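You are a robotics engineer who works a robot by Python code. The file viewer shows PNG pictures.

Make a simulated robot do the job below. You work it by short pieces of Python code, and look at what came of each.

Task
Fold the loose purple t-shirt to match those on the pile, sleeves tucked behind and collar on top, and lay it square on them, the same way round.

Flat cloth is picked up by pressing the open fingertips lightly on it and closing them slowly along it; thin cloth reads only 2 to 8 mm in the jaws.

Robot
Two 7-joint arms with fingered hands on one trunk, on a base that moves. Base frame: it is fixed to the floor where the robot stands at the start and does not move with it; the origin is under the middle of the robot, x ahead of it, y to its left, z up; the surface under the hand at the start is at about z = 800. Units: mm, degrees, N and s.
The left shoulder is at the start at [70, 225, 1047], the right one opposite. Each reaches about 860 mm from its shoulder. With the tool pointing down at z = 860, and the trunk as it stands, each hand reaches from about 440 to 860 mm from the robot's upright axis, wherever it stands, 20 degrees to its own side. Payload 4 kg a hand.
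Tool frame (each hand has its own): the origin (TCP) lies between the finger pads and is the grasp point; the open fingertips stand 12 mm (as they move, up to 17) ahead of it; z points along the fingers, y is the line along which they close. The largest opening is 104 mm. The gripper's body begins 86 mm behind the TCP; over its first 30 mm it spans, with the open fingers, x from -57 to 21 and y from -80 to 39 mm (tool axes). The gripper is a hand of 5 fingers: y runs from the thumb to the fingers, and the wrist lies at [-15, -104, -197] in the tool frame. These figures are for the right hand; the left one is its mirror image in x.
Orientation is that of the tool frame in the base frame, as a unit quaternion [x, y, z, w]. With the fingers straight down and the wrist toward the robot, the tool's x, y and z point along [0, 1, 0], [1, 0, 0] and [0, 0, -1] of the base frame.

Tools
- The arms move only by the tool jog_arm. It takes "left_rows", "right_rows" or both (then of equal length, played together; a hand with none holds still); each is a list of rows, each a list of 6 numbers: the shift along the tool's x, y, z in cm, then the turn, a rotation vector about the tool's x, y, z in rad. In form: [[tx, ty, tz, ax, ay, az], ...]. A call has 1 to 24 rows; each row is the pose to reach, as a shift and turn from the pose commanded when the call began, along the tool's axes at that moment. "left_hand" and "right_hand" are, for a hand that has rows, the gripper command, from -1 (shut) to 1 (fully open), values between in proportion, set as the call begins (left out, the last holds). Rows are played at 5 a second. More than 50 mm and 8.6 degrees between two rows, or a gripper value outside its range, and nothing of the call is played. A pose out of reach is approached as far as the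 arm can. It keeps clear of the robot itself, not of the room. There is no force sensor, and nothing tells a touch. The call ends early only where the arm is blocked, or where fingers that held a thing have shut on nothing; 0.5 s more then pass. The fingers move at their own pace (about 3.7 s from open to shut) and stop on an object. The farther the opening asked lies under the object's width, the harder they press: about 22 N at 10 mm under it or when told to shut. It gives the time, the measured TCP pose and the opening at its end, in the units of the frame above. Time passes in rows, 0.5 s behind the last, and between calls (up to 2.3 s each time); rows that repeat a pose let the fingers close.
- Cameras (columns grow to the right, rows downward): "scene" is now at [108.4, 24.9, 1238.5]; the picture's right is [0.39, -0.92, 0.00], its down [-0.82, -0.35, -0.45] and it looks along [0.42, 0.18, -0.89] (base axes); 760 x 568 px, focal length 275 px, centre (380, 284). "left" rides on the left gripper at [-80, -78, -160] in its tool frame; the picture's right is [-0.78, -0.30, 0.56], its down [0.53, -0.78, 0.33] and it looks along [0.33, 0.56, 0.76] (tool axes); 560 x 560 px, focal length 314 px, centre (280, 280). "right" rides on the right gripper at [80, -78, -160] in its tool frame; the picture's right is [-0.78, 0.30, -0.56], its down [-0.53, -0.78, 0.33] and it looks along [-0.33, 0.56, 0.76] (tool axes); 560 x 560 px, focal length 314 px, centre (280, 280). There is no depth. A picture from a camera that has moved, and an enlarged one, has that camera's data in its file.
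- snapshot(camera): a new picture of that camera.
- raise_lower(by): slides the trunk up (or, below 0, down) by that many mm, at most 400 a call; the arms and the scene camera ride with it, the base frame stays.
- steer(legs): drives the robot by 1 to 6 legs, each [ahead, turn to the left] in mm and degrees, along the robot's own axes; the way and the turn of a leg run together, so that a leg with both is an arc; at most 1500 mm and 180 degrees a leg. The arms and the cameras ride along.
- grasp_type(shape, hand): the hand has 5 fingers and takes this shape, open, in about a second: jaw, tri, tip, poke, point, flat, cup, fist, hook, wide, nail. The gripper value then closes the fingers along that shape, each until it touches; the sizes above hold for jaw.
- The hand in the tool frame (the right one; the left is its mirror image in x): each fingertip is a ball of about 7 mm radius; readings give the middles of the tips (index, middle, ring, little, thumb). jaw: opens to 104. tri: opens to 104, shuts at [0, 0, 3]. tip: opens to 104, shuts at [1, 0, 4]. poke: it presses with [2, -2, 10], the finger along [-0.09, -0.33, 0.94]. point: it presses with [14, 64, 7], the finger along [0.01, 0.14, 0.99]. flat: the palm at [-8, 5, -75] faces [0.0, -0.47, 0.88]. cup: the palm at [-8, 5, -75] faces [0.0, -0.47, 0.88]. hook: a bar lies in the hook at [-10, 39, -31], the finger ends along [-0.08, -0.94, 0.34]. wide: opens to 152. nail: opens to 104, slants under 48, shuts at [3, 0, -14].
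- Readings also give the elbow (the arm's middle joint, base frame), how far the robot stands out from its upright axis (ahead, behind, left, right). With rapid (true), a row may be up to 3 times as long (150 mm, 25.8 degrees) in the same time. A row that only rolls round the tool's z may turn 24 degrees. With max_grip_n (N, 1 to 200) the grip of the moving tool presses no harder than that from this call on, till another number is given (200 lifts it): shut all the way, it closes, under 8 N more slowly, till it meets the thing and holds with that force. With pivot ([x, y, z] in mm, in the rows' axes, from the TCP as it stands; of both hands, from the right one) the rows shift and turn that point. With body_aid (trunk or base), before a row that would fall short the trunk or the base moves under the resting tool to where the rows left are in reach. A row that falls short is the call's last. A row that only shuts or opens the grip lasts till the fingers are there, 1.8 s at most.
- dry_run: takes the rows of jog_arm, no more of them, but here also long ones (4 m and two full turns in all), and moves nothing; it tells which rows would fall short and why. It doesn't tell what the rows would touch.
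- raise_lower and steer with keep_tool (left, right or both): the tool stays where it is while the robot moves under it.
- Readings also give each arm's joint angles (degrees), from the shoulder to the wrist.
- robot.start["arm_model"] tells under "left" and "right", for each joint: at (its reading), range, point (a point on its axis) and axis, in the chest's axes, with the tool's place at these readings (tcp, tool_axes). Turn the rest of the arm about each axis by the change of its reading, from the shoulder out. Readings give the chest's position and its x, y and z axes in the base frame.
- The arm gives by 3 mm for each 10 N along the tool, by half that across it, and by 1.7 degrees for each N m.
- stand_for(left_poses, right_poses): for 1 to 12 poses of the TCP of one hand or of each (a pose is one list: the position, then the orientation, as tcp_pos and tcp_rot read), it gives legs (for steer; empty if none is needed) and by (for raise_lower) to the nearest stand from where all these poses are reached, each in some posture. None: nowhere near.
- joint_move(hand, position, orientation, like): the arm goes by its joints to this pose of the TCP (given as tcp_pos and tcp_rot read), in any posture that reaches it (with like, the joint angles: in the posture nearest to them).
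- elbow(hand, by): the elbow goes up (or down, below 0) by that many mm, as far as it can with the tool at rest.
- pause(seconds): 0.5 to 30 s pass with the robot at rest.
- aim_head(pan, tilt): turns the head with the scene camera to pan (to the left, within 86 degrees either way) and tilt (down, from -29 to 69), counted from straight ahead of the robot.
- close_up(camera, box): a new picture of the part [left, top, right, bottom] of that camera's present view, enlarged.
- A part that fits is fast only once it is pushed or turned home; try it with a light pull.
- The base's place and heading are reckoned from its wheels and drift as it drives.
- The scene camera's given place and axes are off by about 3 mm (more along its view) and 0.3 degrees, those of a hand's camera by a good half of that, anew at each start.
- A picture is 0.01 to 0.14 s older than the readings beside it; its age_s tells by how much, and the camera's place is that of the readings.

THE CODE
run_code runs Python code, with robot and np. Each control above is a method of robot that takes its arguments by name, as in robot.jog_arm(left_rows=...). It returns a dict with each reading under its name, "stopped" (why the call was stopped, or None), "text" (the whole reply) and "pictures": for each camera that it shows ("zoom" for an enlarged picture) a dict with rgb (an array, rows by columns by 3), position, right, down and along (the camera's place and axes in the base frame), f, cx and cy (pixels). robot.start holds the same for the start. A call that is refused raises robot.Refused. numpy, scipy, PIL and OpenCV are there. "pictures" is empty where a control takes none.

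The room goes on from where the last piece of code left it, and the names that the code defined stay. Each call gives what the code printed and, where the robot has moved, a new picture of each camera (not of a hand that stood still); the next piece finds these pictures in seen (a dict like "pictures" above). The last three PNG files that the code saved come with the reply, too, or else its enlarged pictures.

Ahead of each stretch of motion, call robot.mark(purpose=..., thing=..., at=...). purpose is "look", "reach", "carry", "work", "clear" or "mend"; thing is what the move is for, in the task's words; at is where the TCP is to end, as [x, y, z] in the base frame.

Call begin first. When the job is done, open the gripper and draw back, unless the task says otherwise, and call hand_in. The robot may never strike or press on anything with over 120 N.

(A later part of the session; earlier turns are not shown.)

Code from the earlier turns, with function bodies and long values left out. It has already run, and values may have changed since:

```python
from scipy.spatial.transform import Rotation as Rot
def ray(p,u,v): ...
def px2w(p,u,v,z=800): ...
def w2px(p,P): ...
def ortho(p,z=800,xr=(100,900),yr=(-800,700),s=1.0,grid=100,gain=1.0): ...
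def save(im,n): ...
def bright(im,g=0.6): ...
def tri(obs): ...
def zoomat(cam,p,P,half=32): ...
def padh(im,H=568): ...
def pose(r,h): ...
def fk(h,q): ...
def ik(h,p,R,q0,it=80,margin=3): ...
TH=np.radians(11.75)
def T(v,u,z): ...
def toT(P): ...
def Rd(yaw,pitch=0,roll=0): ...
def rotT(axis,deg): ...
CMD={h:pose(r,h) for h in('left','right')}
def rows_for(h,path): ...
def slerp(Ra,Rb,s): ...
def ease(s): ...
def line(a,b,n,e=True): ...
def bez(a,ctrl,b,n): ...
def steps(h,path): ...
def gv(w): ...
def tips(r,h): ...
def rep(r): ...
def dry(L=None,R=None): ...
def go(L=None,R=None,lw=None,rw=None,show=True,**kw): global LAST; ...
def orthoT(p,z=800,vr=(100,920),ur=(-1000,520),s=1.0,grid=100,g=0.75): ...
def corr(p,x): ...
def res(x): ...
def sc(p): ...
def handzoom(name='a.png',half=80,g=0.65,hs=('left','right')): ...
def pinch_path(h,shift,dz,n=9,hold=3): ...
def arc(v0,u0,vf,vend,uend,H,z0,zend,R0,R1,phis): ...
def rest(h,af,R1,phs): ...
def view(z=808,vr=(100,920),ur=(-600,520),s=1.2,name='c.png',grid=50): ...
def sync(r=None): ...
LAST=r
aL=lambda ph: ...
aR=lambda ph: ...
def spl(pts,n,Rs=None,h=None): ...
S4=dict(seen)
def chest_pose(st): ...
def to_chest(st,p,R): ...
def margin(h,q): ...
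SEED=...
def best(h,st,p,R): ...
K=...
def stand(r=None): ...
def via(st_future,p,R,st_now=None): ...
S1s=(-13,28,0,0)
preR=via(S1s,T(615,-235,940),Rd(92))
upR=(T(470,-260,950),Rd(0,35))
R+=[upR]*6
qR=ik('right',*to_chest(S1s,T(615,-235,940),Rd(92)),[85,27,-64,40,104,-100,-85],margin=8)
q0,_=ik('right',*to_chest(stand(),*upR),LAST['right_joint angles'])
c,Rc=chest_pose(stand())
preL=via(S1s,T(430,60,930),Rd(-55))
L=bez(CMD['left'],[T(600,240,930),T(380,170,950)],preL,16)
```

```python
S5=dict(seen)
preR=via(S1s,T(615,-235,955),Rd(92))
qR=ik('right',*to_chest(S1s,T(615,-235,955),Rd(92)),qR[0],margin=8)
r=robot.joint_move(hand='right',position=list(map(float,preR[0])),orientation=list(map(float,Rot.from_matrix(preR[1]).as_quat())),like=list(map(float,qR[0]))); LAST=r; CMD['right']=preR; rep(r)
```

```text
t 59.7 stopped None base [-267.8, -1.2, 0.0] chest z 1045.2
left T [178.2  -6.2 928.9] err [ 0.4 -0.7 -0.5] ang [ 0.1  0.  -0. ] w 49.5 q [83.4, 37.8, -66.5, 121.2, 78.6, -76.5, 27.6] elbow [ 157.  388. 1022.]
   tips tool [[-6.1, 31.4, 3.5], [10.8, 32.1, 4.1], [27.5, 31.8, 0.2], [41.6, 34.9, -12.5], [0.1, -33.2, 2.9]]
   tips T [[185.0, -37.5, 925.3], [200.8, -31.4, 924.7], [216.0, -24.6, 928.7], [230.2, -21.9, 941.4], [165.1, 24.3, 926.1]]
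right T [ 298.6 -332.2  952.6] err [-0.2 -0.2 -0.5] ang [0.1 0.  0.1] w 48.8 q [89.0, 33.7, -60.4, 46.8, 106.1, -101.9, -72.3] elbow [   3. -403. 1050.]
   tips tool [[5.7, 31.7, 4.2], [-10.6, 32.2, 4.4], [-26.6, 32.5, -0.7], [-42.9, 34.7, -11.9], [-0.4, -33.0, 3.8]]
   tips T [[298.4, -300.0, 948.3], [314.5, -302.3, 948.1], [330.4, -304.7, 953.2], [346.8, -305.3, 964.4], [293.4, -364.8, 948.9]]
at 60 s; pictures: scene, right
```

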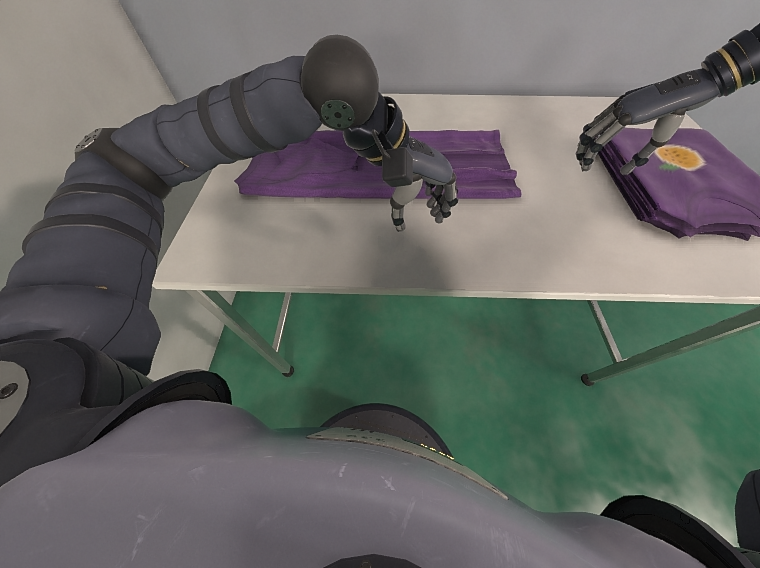

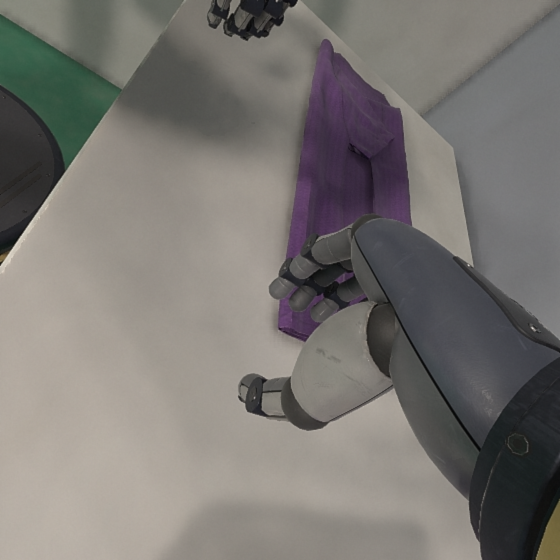

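```python
S6=dict(seen)
r=robot.steer(legs=[[248,11.75]]); LAST=r; sync(); rep(r); print(stand())
p=view(z=810,vr=(100,900),ur=(-800,520),s=1.1)
```

```text
t 61.9 stopped None base [-22.4, 27.0, 11.5] chest z 1045.1
left T [428.8  61.3 928.1] err [0. 0. 0.] ang [0. 0. 0.] w 49.5 q [83.4, 37.8, -66.5, 121.2, 78.6, -76.5, 27.6] elbow [ 327.  443. 1022.]
   tips tool [[-6.1, 31.4, 3.5], [10.8, 32.1, 4.1], [27.5, 31.8, 0.2], [41.6, 34.9, -12.5], [0.1, -33.2, 2.9]]
   tips T [[441.8, 32.1, 924.6], [456.0, 41.2, 924.0], [469.5, 51.0, 927.8], [482.9, 56.6, 940.5], [409.8, 88.5, 925.2]]
right T [ 613.8 -232.5  952.5] err [0. 0. 0.] ang [0. 0. 0.] w 48.8 q [89.1, 33.7, -60.4, 46.9, 106.1, -102.0, -72.2] elbow [ 339. -364. 1050.]
   tips tool [[5.7, 31.7, 4.2], [-10.6, 32.2, 4.4], [-26.6, 32.5, -0.7], [-42.9, 34.7, -11.9], [-0.4, -33.0, 3.8]]
   tips T [[607.1, -201.0, 948.2], [623.3, -200.0, 948.0], [639.3, -199.1, 953.1], [655.5, -196.3, 964.2], [615.3, -265.5, 948.8]]
(np.float64(-16.43229130286989), np.float64(30.995802982623744), np.float64(-0.25), -1.900000000000091)
at 62 s; pictures: scene, right, left, c.png
```

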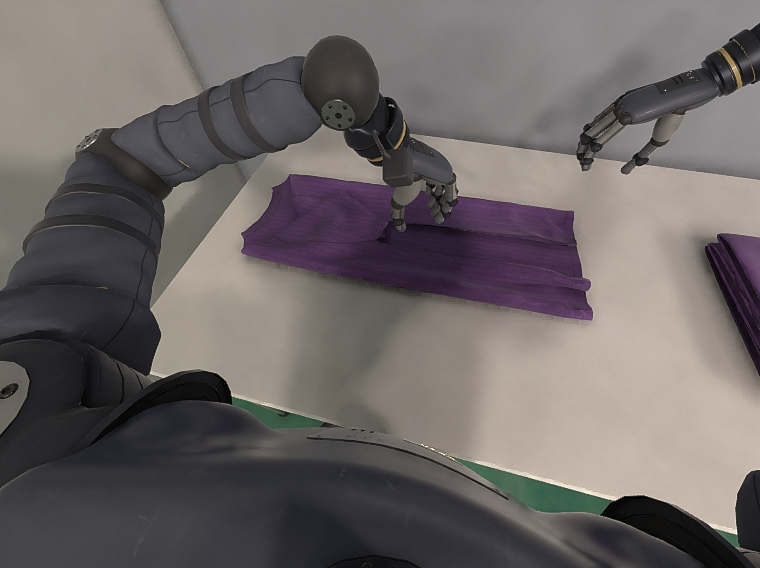

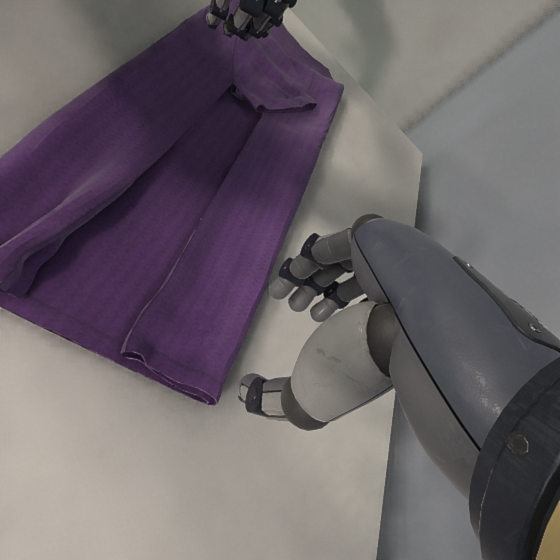

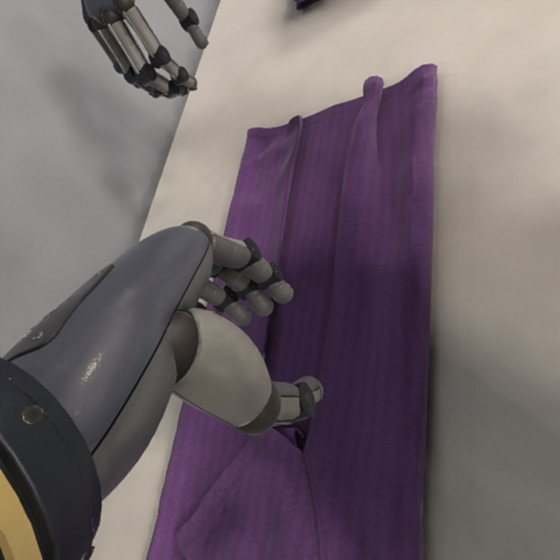

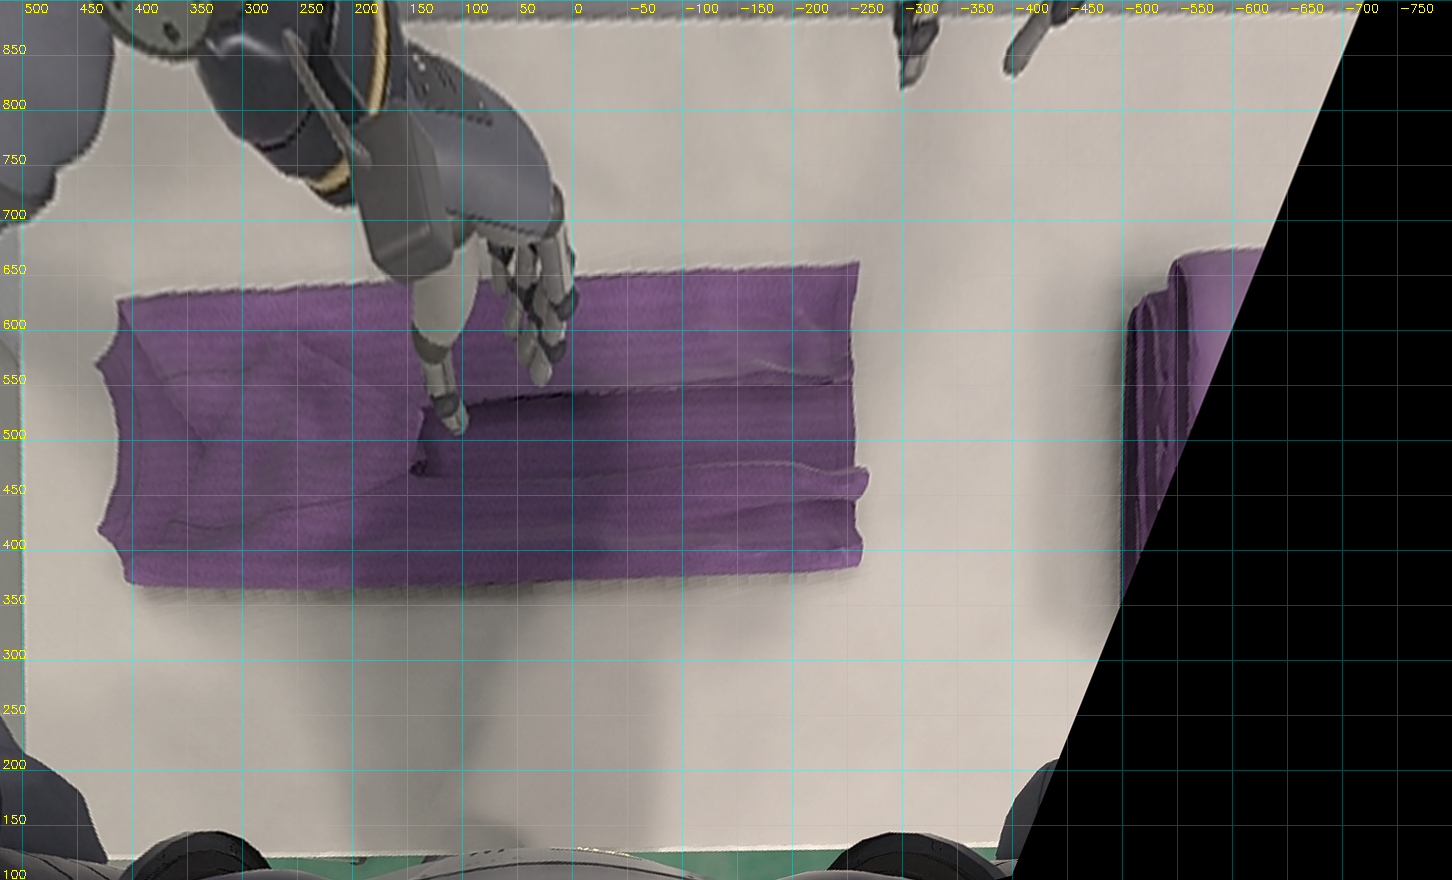

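```python
S7=dict(seen)
a=orthoT(S7['right'],804,(330,720),(-320,-60),2,50); b=orthoT(S7['left'],806,(330,720),(-320,-60),2,50)
z2=robot.close_up(camera='right',box=[0,200,250,450])['pictures']['zoom']
save(np.hstack([a,b]),'c.png'); save(bright(z2['rgb'],0.55),'a.png')
z3=robot.close_up(camera='scene',box=[225,150,425,300])['pictures']['zoom']; save(orthoT(sc(z3),806,(330,680),(100,480),2.5,50),'b.png')
```

```text
at 62 s; pictures: c.png, a.png, b.png
```

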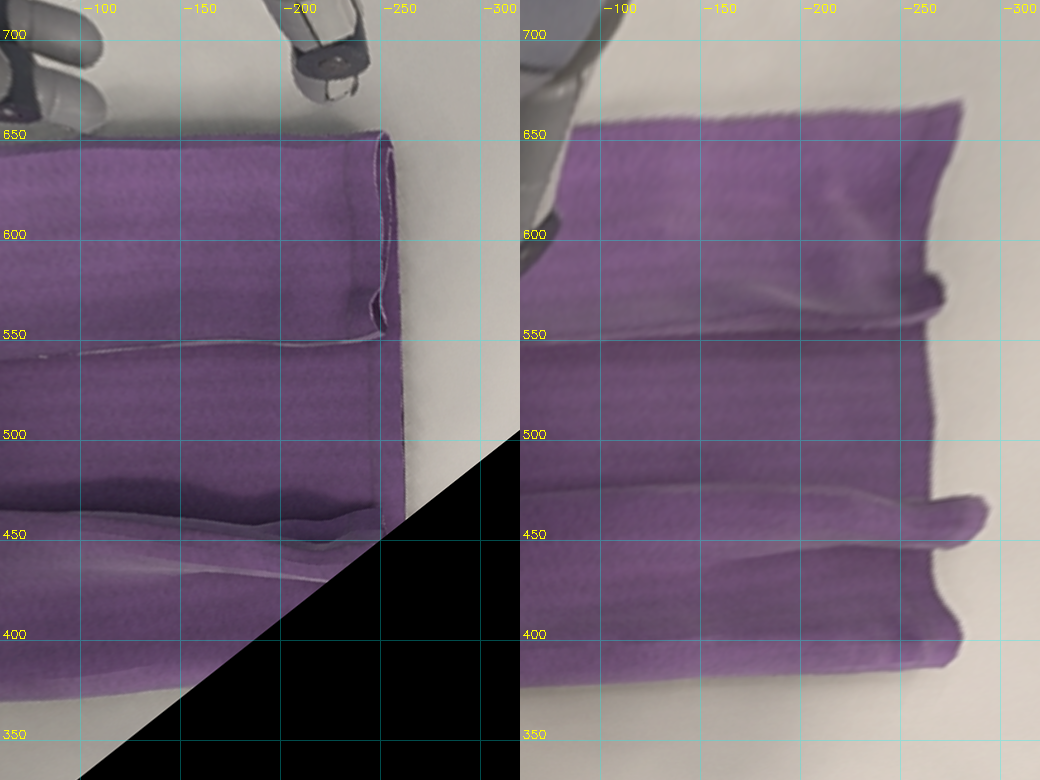

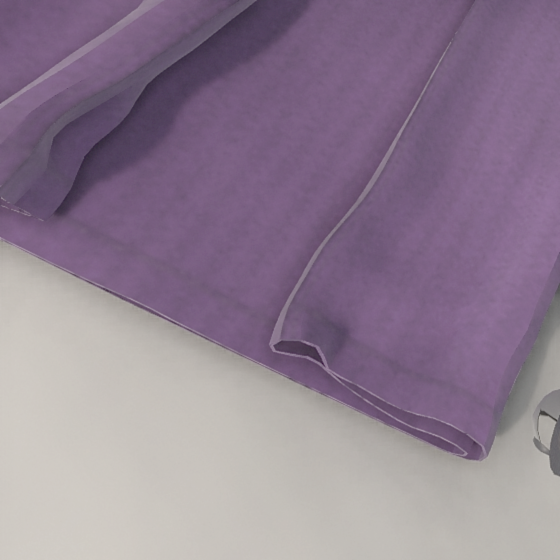

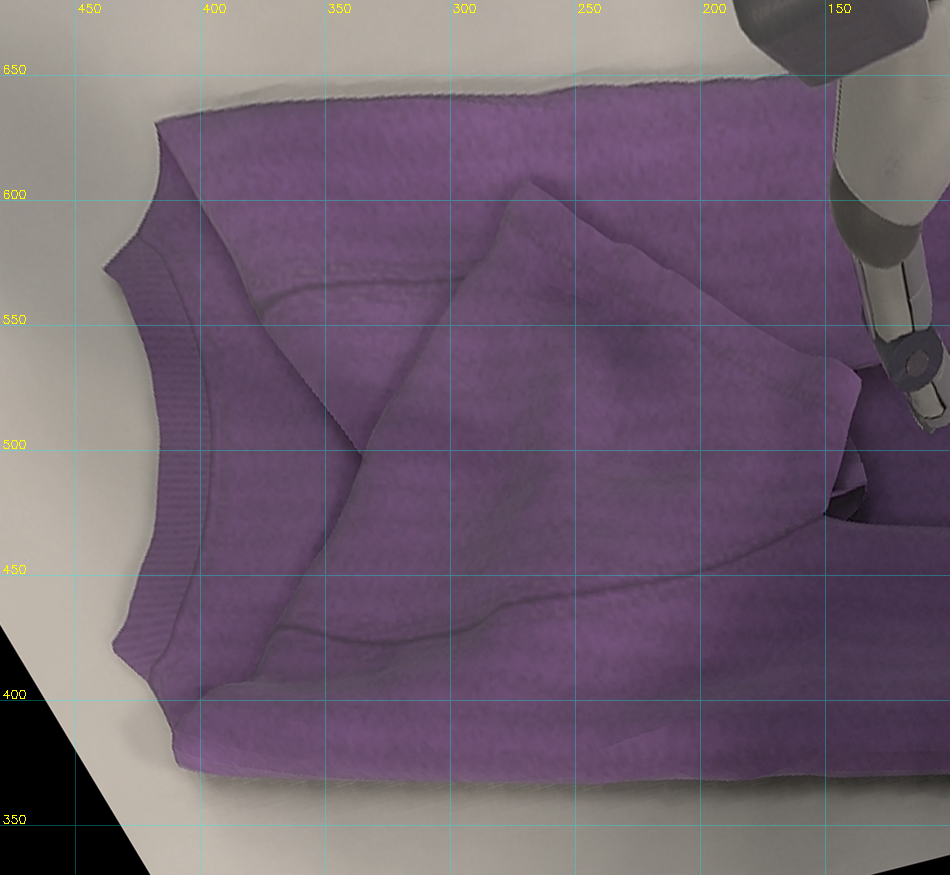

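```python
eL=(T(413,-222,812.5),Rd(-88,0)); eR=(T(616,-218,812.5),Rd(92,0.5))
L=bez(CMD['left'],[T(420,-130,935),T(413,-222,915),T(413,-222,860)],eL,16); R=bez(CMD['right'],[T(616,-218,900)],eR,16)
dry(L,R)
robot.mark(purpose="reach",thing="both hem corners of the t-shirt",at=list(eR[0]))
r=go(L,R); hz=handzoom(half=100)
```

```text
L steps [35.8  2.6]
R steps [11.4  0.1]
every row is in reach
t 65.5 stopped None base [-22.3, 27.0, 11.5] chest z 1045.3
left T [ 412.6 -222.6  815.8] err [-0.4 -0.6  3.3] ang [-0.2  0.1 -0. ] w 49.8 q [82.9, -7.9, -87.7, 77.1, 84.6, -54.4, -3.7] elbow [ 378.  190. 1006.]
   tips tool [[-6.1, 31.4, 3.5], [10.8, 32.1, 4.1], [27.5, 31.8, 0.2], [41.6, 34.9, -12.5], [0.1, -33.2, 2.9]]
   tips T [[407.6, -254.2, 812.4], [424.6, -254.3, 811.9], [441.2, -253.4, 815.8], [455.4, -255.9, 828.5], [411.5, -189.4, 812.8]]
right T [ 615.3 -217.5  815.6] err [-0.7  0.5  3.1] ang [ 0.3 -0.1  0.1] w 49.2 q [74.3, 34.4, -60.0, 51.1, 103.3, -90.2, -77.8] elbow [ 329. -367.  979.]
   tips tool [[5.7, 31.7, 4.2], [-10.6, 32.2, 4.4], [-26.6, 32.5, -0.7], [-42.9, 34.7, -11.9], [0.2, -34.3, 3.9]]
   tips T [[608.6, -186.0, 811.5], [624.8, -184.9, 811.3], [640.8, -184.1, 816.5], [657.0, -181.4, 827.7], [616.3, -251.7, 811.6]]
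at 67 s; pictures: scene, right, left, a.png
```

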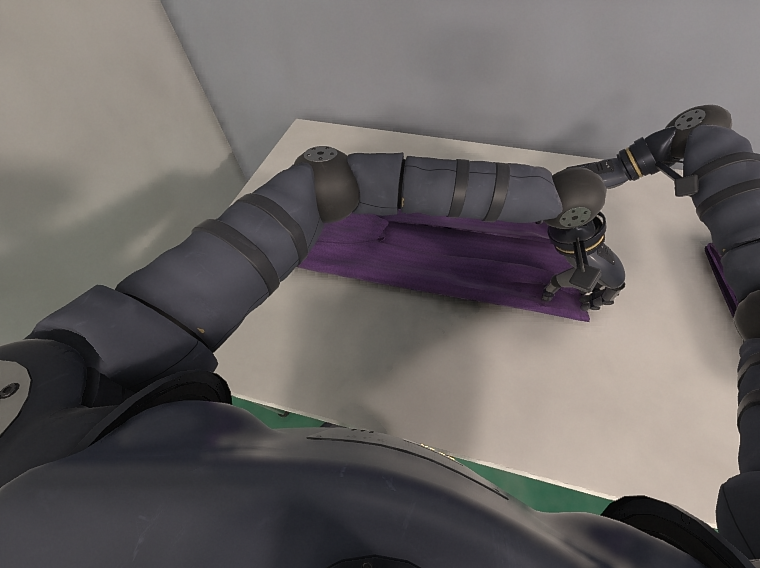

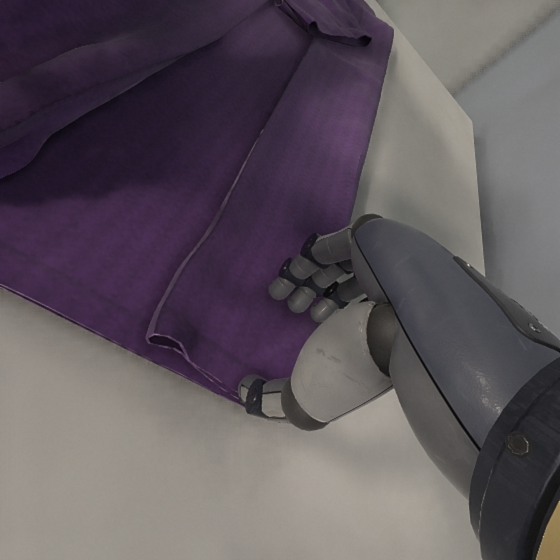

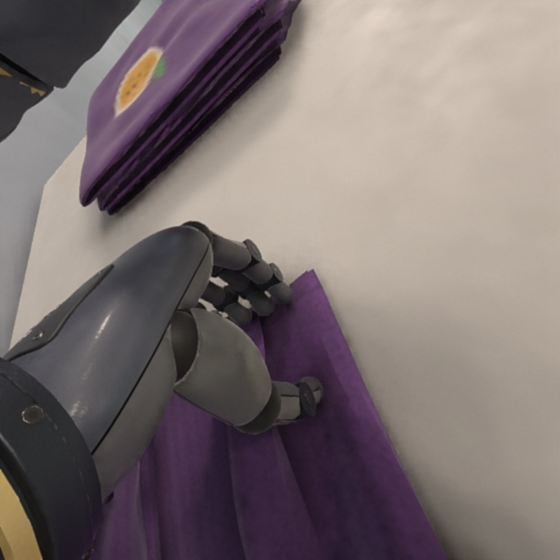

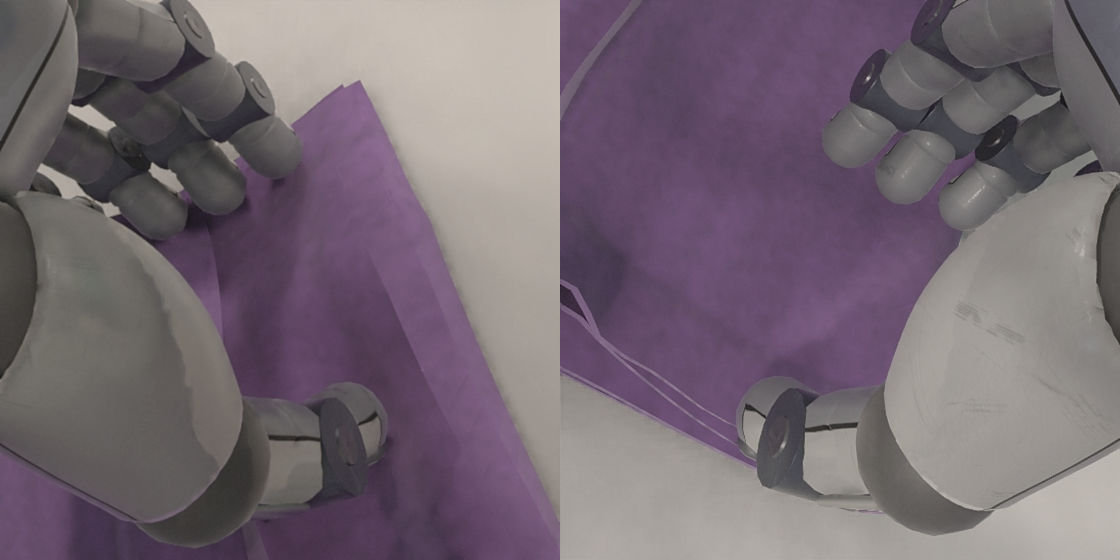

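```python
robot.mark(purpose="work",thing="pinch the hem of the t-shirt",at=list(T(615,-196,813)))
r=go(pinch_path('left',-22,0,9,3),pinch_path('right',22,0,9,3),lw=0,rw=0)
hz=handzoom(half=100)
```

```text
t 70.0 stopped None base [-22.3, 27.0, 11.6] chest z 1045.1
left T [ 411.4 -199.9  816.2] err [-0.8  0.1  3.7] ang [-0.1  0.1  0.1] w 1.3 q [82.9, -4.0, -87.6, 82.0, 84.2, -54.9, -2.7] elbow [ 381.  212. 1005.]
   tips tool [[-5.6, 11.4, 3.0], [9.7, 6.4, 5.2], [28.1, 3.8, 0.2], [43.1, 4.8, -12.1], [-0.4, -8.1, 3.7]]
   tips T [[406.2, -211.5, 813.2], [421.3, -206.0, 811.0], [439.6, -202.7, 816.1], [454.6, -203.2, 828.4], [410.8, -191.8, 812.5]]
right T [ 614.5 -195.1  817.1] err [-0.7  0.9  4.4] ang [-0.2 -0.2 -0. ] w 0.0 q [73.8, 33.4, -59.6, 53.4, 102.9, -88.9, -75.1] elbow [ 331. -362.  975.]
   tips tool [[6.1, 2.3, 4.5], [-10.5, 3.4, 4.0], [-28.4, 0.8, 1.0], [-43.3, 0.7, -11.9], [-0.7, -14.3, 3.6]]
   tips T [[608.4, -193.0, 812.6], [624.9, -191.3, 813.2], [642.9, -193.3, 816.2], [657.8, -193.0, 829.2], [615.8, -209.4, 813.3]]
at 71 s; pictures: scene, right, left, a.png
```

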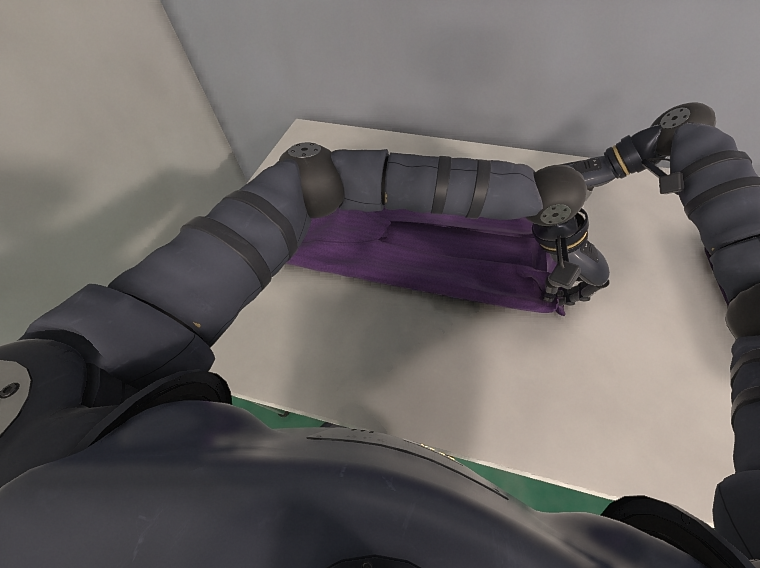

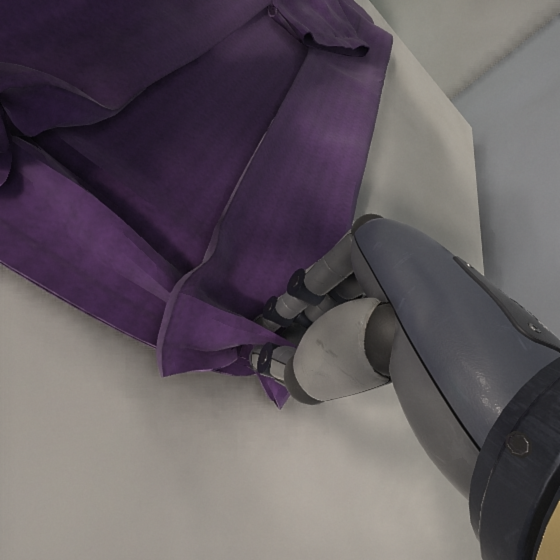

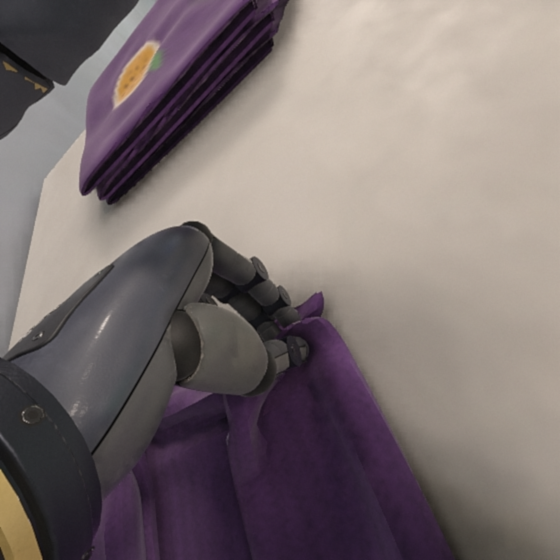

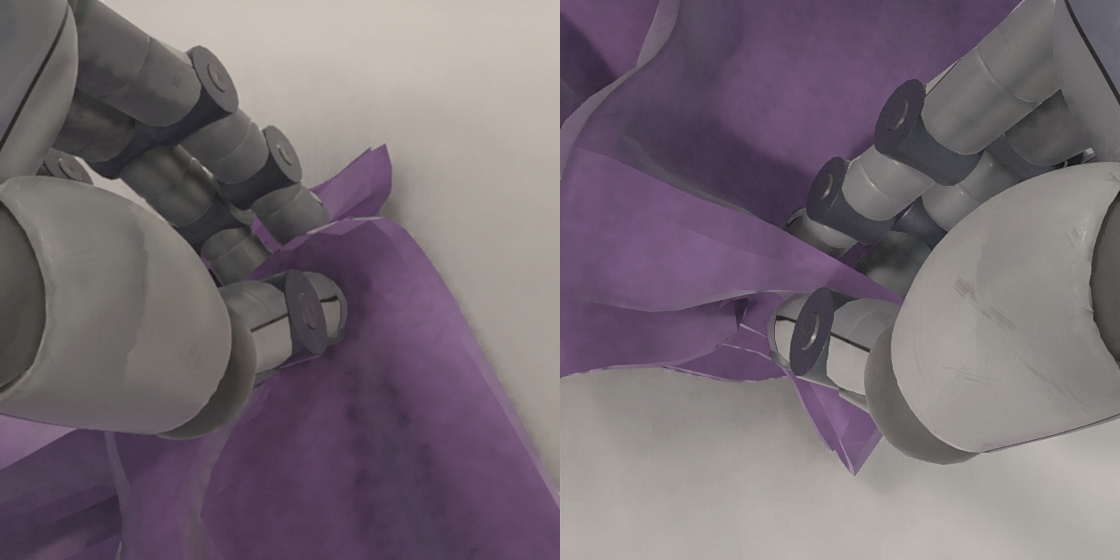

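```python
def arcu(v0,v1,u0,u1,H,z0,z1,R0,R1,phis):
    out=[]
    for ph in phis:
        a=np.radians(ph); s=ph/180; c=(1-np.cos(a))/2
        out.append((T(v0+(v1-v0)*c,u0+(u1-u0)*c,z0+(z1-z0)*s+H*np.sin(a)),slerp(R0,R1,s)))
    return out
RL0=CMD['left'][1]; RR0=CMD['right'][1]
aL=lambda ph: arcu(411.5,396,-200,336,205,816,838,RL0,Rd(-88,20),ph)
aR=lambda ph: arcu(615,600,-195,344,205,817,836,RR0,Rd(92,-8),ph)
for hd in(0,10,20,30,35):
    st=(-16,31,hd,0); print(hd,[(best('left',st,*aL([ph])[0])[0],best('right',st,*aR([ph])[0])[0]) for ph in(60,90,120,150,180)])
ph=90*np.array([ease(s) for s in np.linspace(0,1,15)[1:]])
dry(aL(ph),aR(ph))
robot.mark(purpose="work",thing="fold the hem up to the shoulders",at=list(T(600,344,836)))
r=go(aL(ph),aR(ph))
```

```text
0 [(12, 12), (12, 12), (12, -33), (12, -55), (12, -75)]
10 [(12, 12), (12, 12), (12, 12), (12, -21), (12, -35)]
20 [(12, 12), (12, 12), (12, 12), (12, 12), (12, -7)]
30 [(1, 12), (12, 12), (12, 12), (12, 12), (12, 12)]
35 [(1, 12), (12, 12), (12, 12), (12, 12), (12, 12)]
L steps [34.6  0.9]
R steps [34.7  0.4]
every row is in reach
t 78.5 stopped None base [-22.3, 27.0, 11.5] chest z 1044.7
left T [ 402.8   67.4 1032.3] err [-1.  -0.6  0.3] ang [ 0.3 -0.1 -0.2] w 0.3 q [92.6, 41.6, -62.2, 110.8, 114.9, -71.4, -13.8] elbow [ 313.  461. 1066.]
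   tips tool [[-5.1, 11.5, 2.6], [11.8, 7.4, 4.5], [27.6, 2.7, 0.9], [43.1, 4.8, -12.1], [-1.4, -7.0, 3.4]]
   tips T [[398.1, 55.4, 1031.7], [414.9, 59.8, 1029.1], [430.4, 65.6, 1031.8], [446.0, 66.3, 1044.9], [401.1, 73.7, 1027.8]]
right T [ 606.5   75.  1032.8] err [-1.   0.5  1.3] ang [-0.1 -0.3 -0.2] w 0.0 q [101.7, -2.7, -64.2, 32.0, 102.2, -93.3, -51.6] elbow [ 375. -161. 1120.]
   tips tool [[6.9, 2.6, 4.4], [-13.2, 2.7, 4.4], [-28.4, 0.8, 1.0], [-43.3, 0.7, -11.9], [-0.2, -14.8, 3.9]]
   tips T [[599.5, 77.0, 1028.2], [619.6, 77.9, 1028.3], [634.8, 76.8, 1031.9], [649.6, 78.0, 1044.8], [607.3, 60.0, 1029.8]]
at 79 s; pictures: scene, right, left
```

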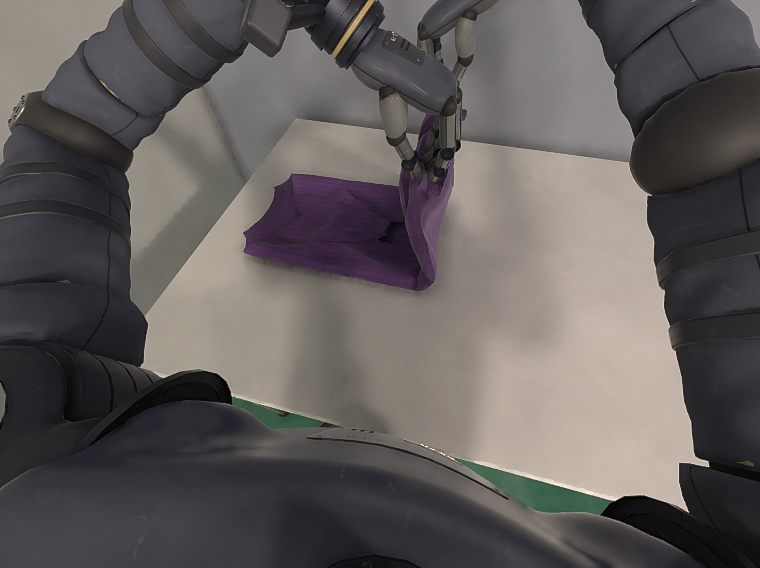

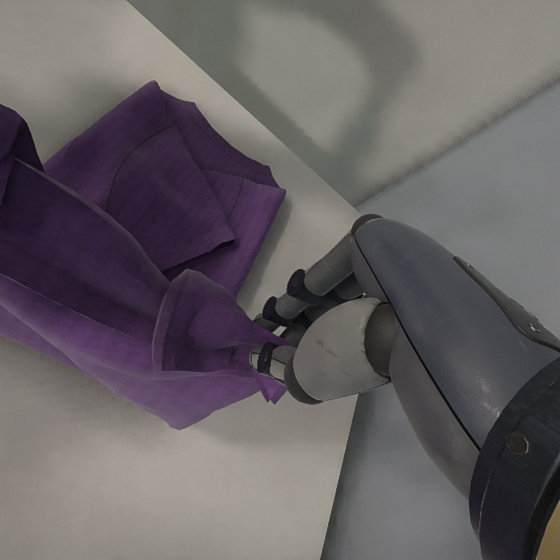

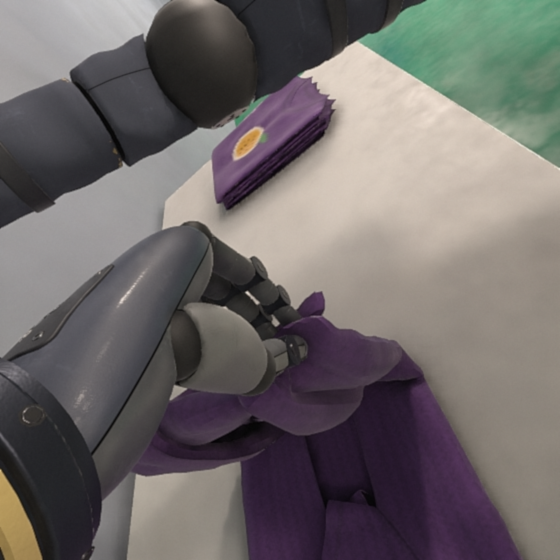

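```python
print([(hd,best('right',(-16,31,hd,0),T(608,385,812),Rd(92,0,6))[0],best('left',(-16,31,hd,0),T(395,380,812),Rd(92,0,-6))[0]) for hd in(28,31,34,37)])
old=dict(CMD)
r=robot.steer(legs=[[0,34]],keep_tool='both'); LAST=r; rep(r); print(stand()); sync()
```

```text
[(28, -6, 12), (31, 12, 12), (34, 12, 12), (37, 12, 12)]
t 87.4 stopped None base [-21.1, 25.6, 46.6] chest z 1044.8
left T [ 402.5   72.2 1032.1] err [-1.2  4.2  0.1] ang [ 0.3  0.1 -0.9] w 0.3 q [95.3, -4.0, -66.2, 77.5, 118.5, -76.3, -36.3] elbow [ 206.  407. 1083.]
   tips tool [[-5.1, 11.5, 2.6], [11.8, 7.4, 4.5], [27.6, 2.7, 0.9], [43.1, 4.8, -12.1], [-1.4, -7.0, 3.4]]
   tips T [[398.0, 60.2, 1031.5], [414.7, 64.8, 1028.9], [430.3, 70.8, 1031.6], [445.7, 71.7, 1044.8], [400.8, 78.5, 1027.6]]
right T [ 605.2   82.  1032.4] err [-2.3  7.5  0.9] ang [-0.1 -0.  -0.7] w 0.0 q [93.5, 57.1, -59.7, 83.6, 104.9, -93.9, -26.1] elbow [ 481. -226. 1067.]
   tips tool [[6.9, 2.6, 4.4], [-13.2, 2.7, 4.4], [-28.4, 0.8, 1.0], [-43.3, 0.7, -11.9], [-0.2, -14.8, 3.9]]
   tips T [[598.2, 84.0, 1027.8], [618.2, 85.0, 1027.8], [633.5, 84.1, 1031.3], [648.4, 85.5, 1044.2], [606.1, 67.0, 1029.5]]
(np.float64(-15.444630640236177), np.float64(29.360405044663096), np.float64(34.85), -2.2000000000000455)
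at 88 s; pictures: scene, right, left
```

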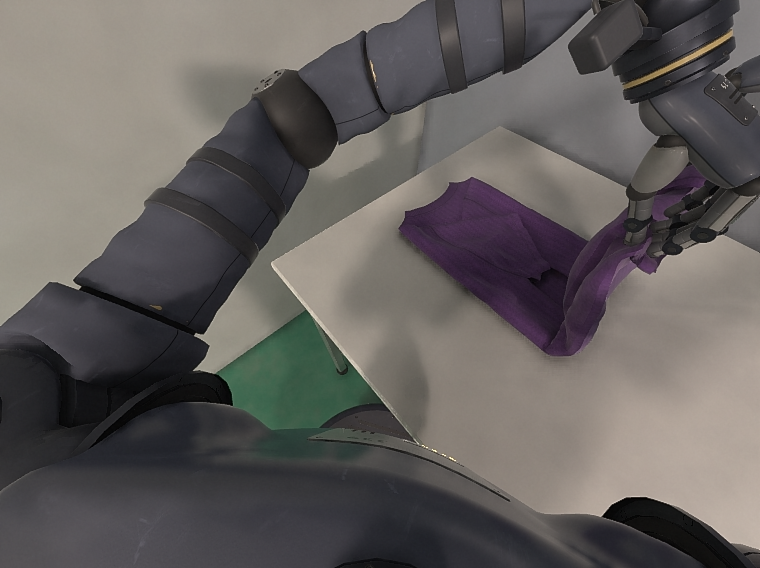

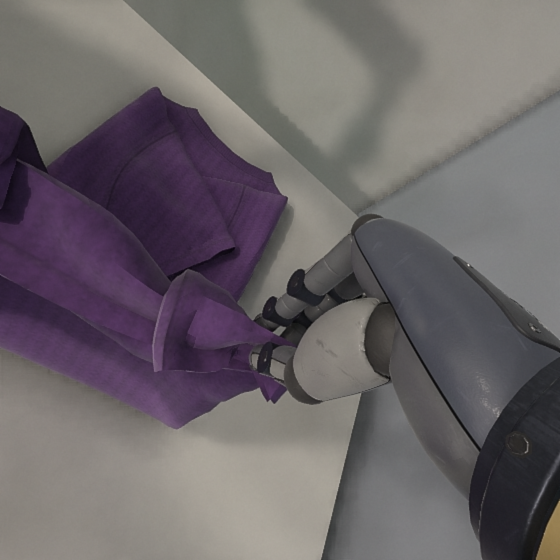

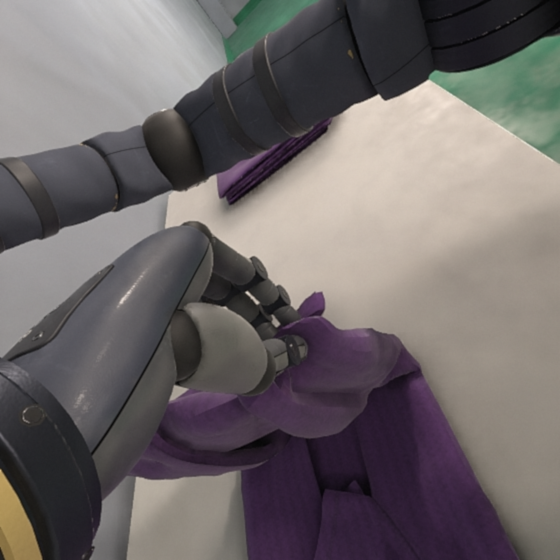

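```python
S8=dict(seen)
z3=robot.close_up(camera='scene',box=[370,160,650,370])['pictures']['zoom']
a=orthoT(sc(z3),805,(330,680),(0,480),1.6,50)
z4=robot.close_up(camera='right',box=[30,60,310,340])['pictures']['zoom']
b=orthoT(z4,805,(330,680),(100,480),1.6,50)
save(np.hstack([a,b]),'c.png'); save(bright(z3['rgb']),'a.png')
```

```text
at 90 s; pictures: c.png, a.png
```

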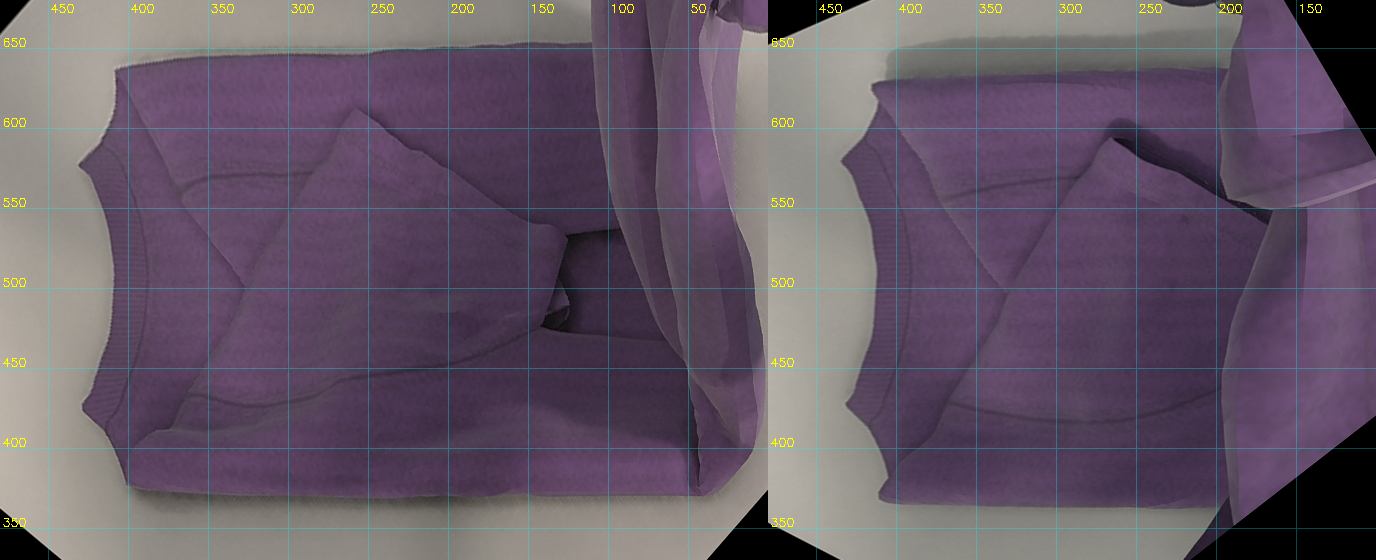

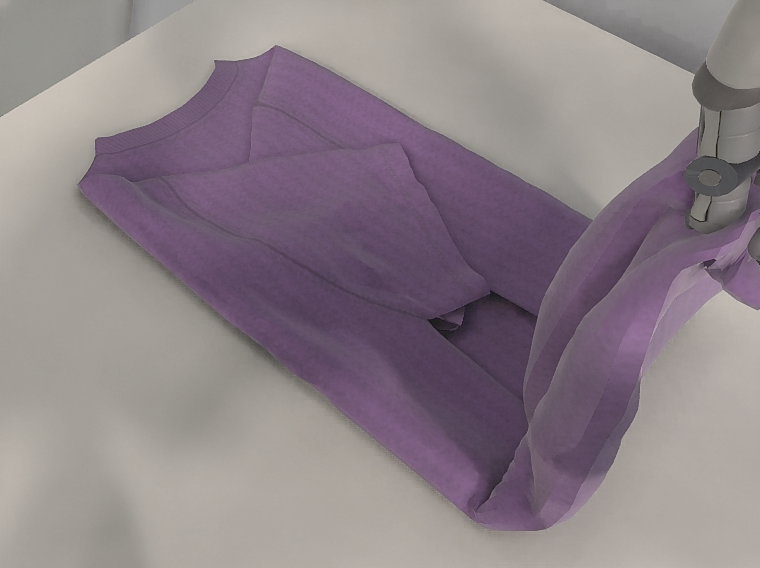

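```python
aL=lambda ph: arcu(404,400,-200,342,200,816,838,RL0,Rd(-88,20),ph)
aR=lambda ph: arcu(607,604,-195,350,200,817,836,RR0,Rd(92,-8),ph)
ph=90+80*np.array([ease(s) for s in np.linspace(0,1,15)[1:]])
dry(aL(ph),aR(ph))
r=go(aL(ph),aR(ph))
p=view(z=812,vr=(250,750),ur=(-50,520),s=1.6)
z3=robot.close_up(camera='scene',box=[340,130,660,370])['pictures']['zoom']; save(bright(z3['rgb']),'a.png')
```

```text
L steps [30.6  1.1]
R steps [30.8  0.8]
every row is in reach
t 92.8 stopped None base [-21.1, 25.6, 46.6] chest z 1050.4
left T [399.7 338.3 871.4] err [-0.4  0.4 -0.1] ang [ 0.2 -0.1  0.1] w 0.7 q [72.8, 21.6, -62.8, 68.3, 122.0, -90.7, -75.5] elbow [105. 513. 966.]
   tips tool [[-5.1, 11.5, 2.6], [11.8, 7.4, 4.5], [27.6, 2.7, 0.9], [43.1, 4.8, -12.1], [-0.5, -6.5, 3.5]]
   tips T [[395.0, 326.4, 872.6], [411.7, 330.2, 869.5], [427.3, 336.4, 871.4], [442.8, 339.0, 884.4], [399.0, 343.3, 866.0]]
right T [604.1 345.9 869. ] err [ 0.1  0.1 -0.7] ang [-0.2 -0.1  0.3] w 0.0 q [84.0, 18.2, -69.4, 52.6, 86.5, -74.2, -26.1] elbow [ 480.   -4. 1024.]
   tips tool [[6.9, 2.6, 4.4], [-13.2, 2.7, 4.4], [-28.4, 0.8, 1.0], [-43.3, 0.7, -11.9], [0.0, -15.4, 4.2]]
   tips T [[597.2, 347.7, 864.3], [617.2, 348.4, 864.3], [632.5, 347.5, 868.0], [647.3, 349.4, 880.8], [604.6, 330.1, 866.8]]
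at 94 s; pictures: scene, right, left, c.png, a.png
```

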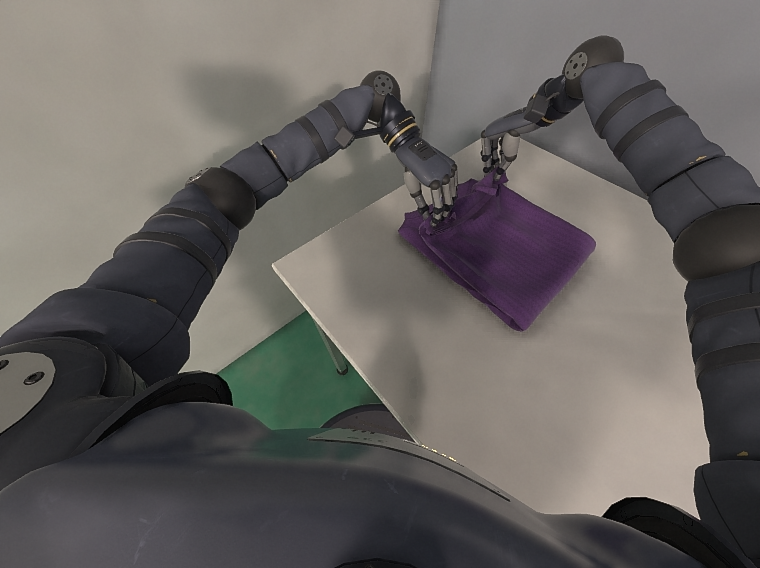

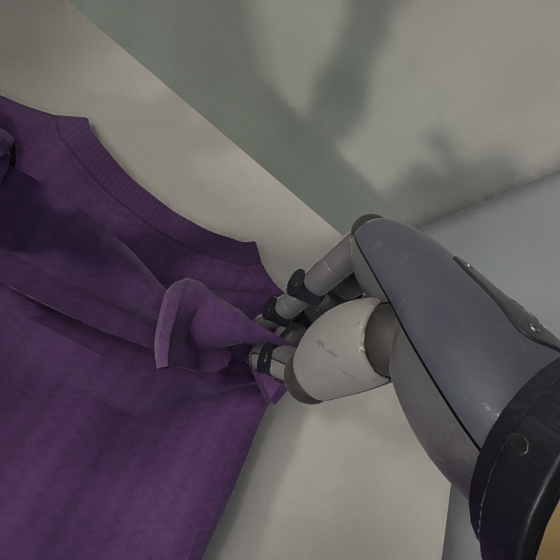

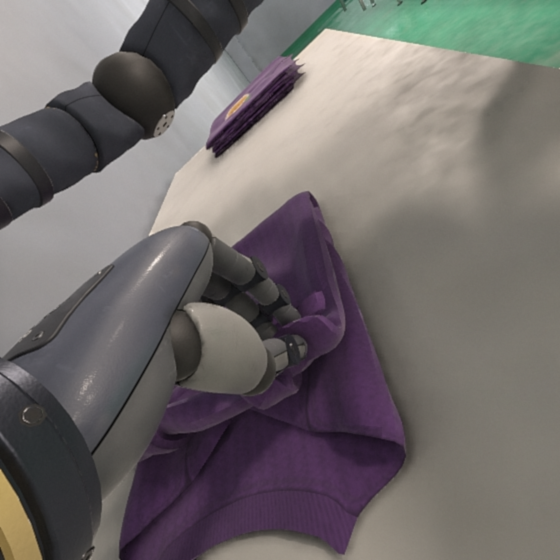

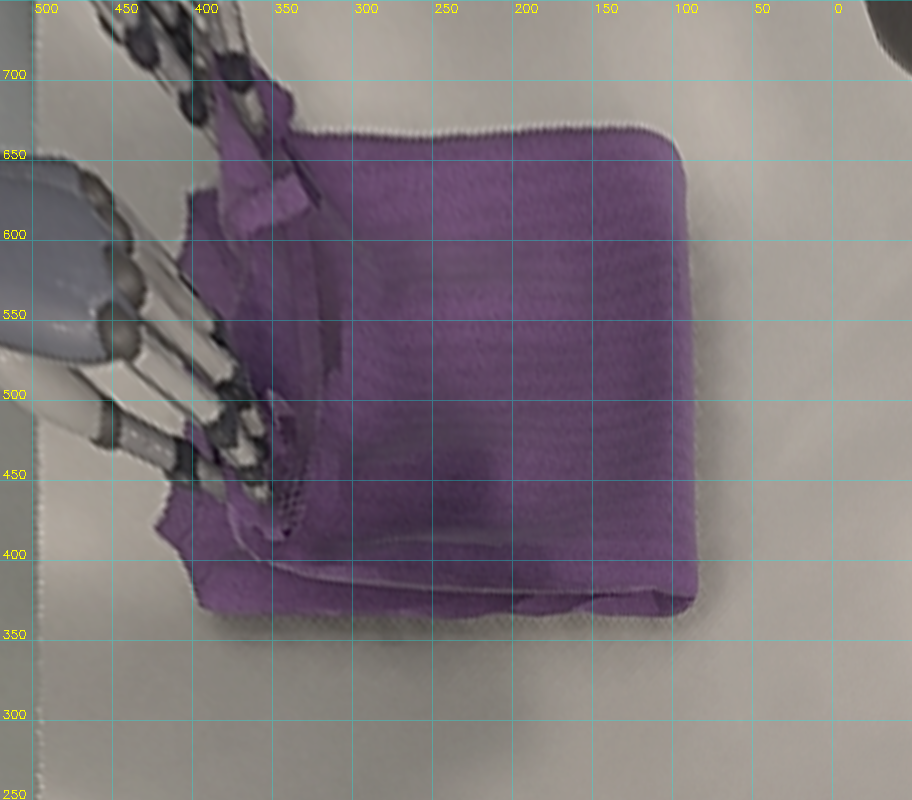

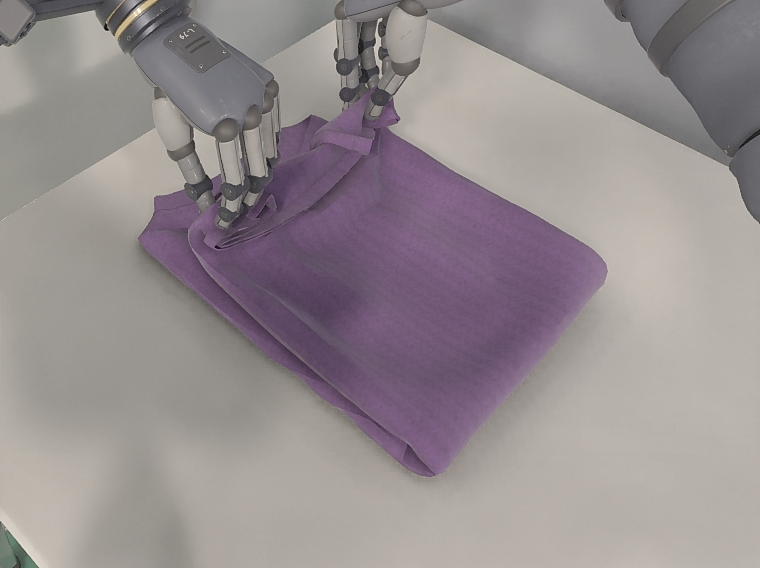

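```python
print('wall',np.round(toT(px2w(sc(p),222,371,0))),np.round(toT(px2w(sc(p),303,311,0))),np.round(toT(px2w(sc(S4['scene']),213,365,0))))
a=(T(399,346,842),Rd(-88,18)); b=(T(603,353,838),Rd(92,-8))
L1=line(CMD['left'],a,4); R1=line(CMD['right'],b,4)
L2=spl([(399,346,842),(400,362,839),(402,385,836),(405,418,834),(408,452,833)],12,[a[1],Rd(-88,12),Rd(-88,5),Rd(-88,-2),Rd(-88,-5)])
R2=spl([(603,353,838),(602,369,834),(600,392,834),(597,422,836),(594,452,838)],12,[b[1],Rd(92,-1),Rd(92,7),Rd(92,14),Rd(92,21)])
dry(L1+L2,R1+R2)
```

```text
wall [-252.  822.    0.] [186. 838.   0.] [173. 818.   0.]
L steps [11.6  2.3]
R steps [10.4  2.7]
every row is in reach
at 94 s; pictures: scene
```

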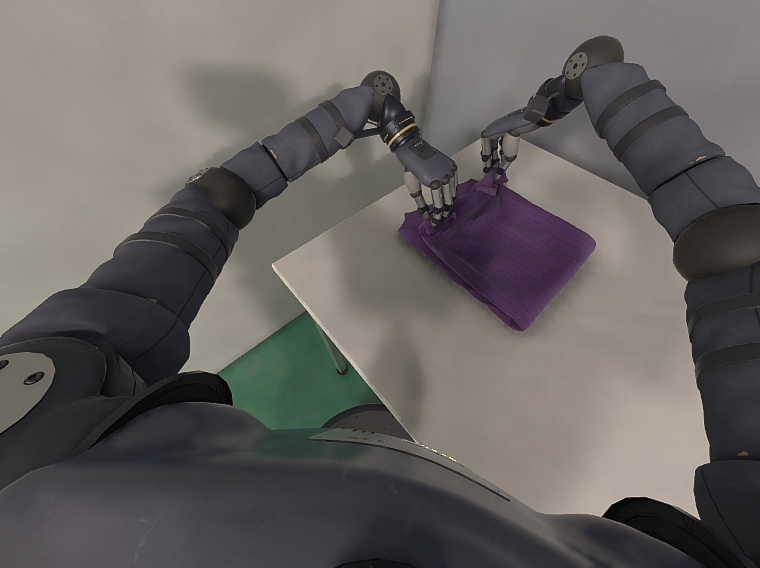

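```python
r=go(L1,R1,show=False)
robot.mark(purpose="clear",thing="hem of the t-shirt, smoothing its edge",at=list(R2[-1][0]))
r=go(L2,R2,lw=44,rw=44)
p=view(z=812,vr=(250,750),ur=(-50,520),s=1.6)
z3=robot.close_up(camera='scene',box=[340,130,660,370])['pictures']['zoom']; save(bright(z3['rgb']),'a.png')
```

```text
t 99.3 stopped None base [-21.1, 25.5, 46.6] chest z 1050.4
left T [408.1 451.9 832.9] err [ 0.1 -0.1 -0.1] ang [ 0.1 -0.1  0.2] w 44.6 q [80.2, 21.4, -71.5, 58.0, 106.3, -95.7, -84.8] elbow [ 113.  517. 1003.]
   tips tool [[-6.7, 29.2, 4.1], [11.9, 28.3, 3.6], [28.7, 29.4, 0.7], [42.3, 32.1, -12.7], [-0.1, -30.1, 2.7]]
   tips T [[402.3, 422.9, 826.2], [420.8, 424.4, 826.8], [437.7, 423.6, 829.6], [451.4, 420.1, 842.6], [407.0, 482.1, 832.9]]
right T [593.3 452.9 837.4] err [-0.7  0.9 -0.6] ang [-0.   0.1 -0. ] w 43.6 q [71.1, 12.1, -56.9, 47.8, 90.8, -48.4, -40.8] elbow [457.  18. 955.]
   tips tool [[5.9, 29.3, 3.5], [-11.3, 30.8, 4.1], [-27.7, 29.1, -0.6], [-43.3, 30.8, -12.1], [0.7, -30.1, 3.7]]
   tips T [[586.3, 481.3, 844.7], [603.5, 483.5, 844.6], [620.0, 480.8, 848.3], [635.7, 478.8, 859.7], [593.5, 426.1, 823.1]]
at 100 s; pictures: scene, right, left, c.png, a.png
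```

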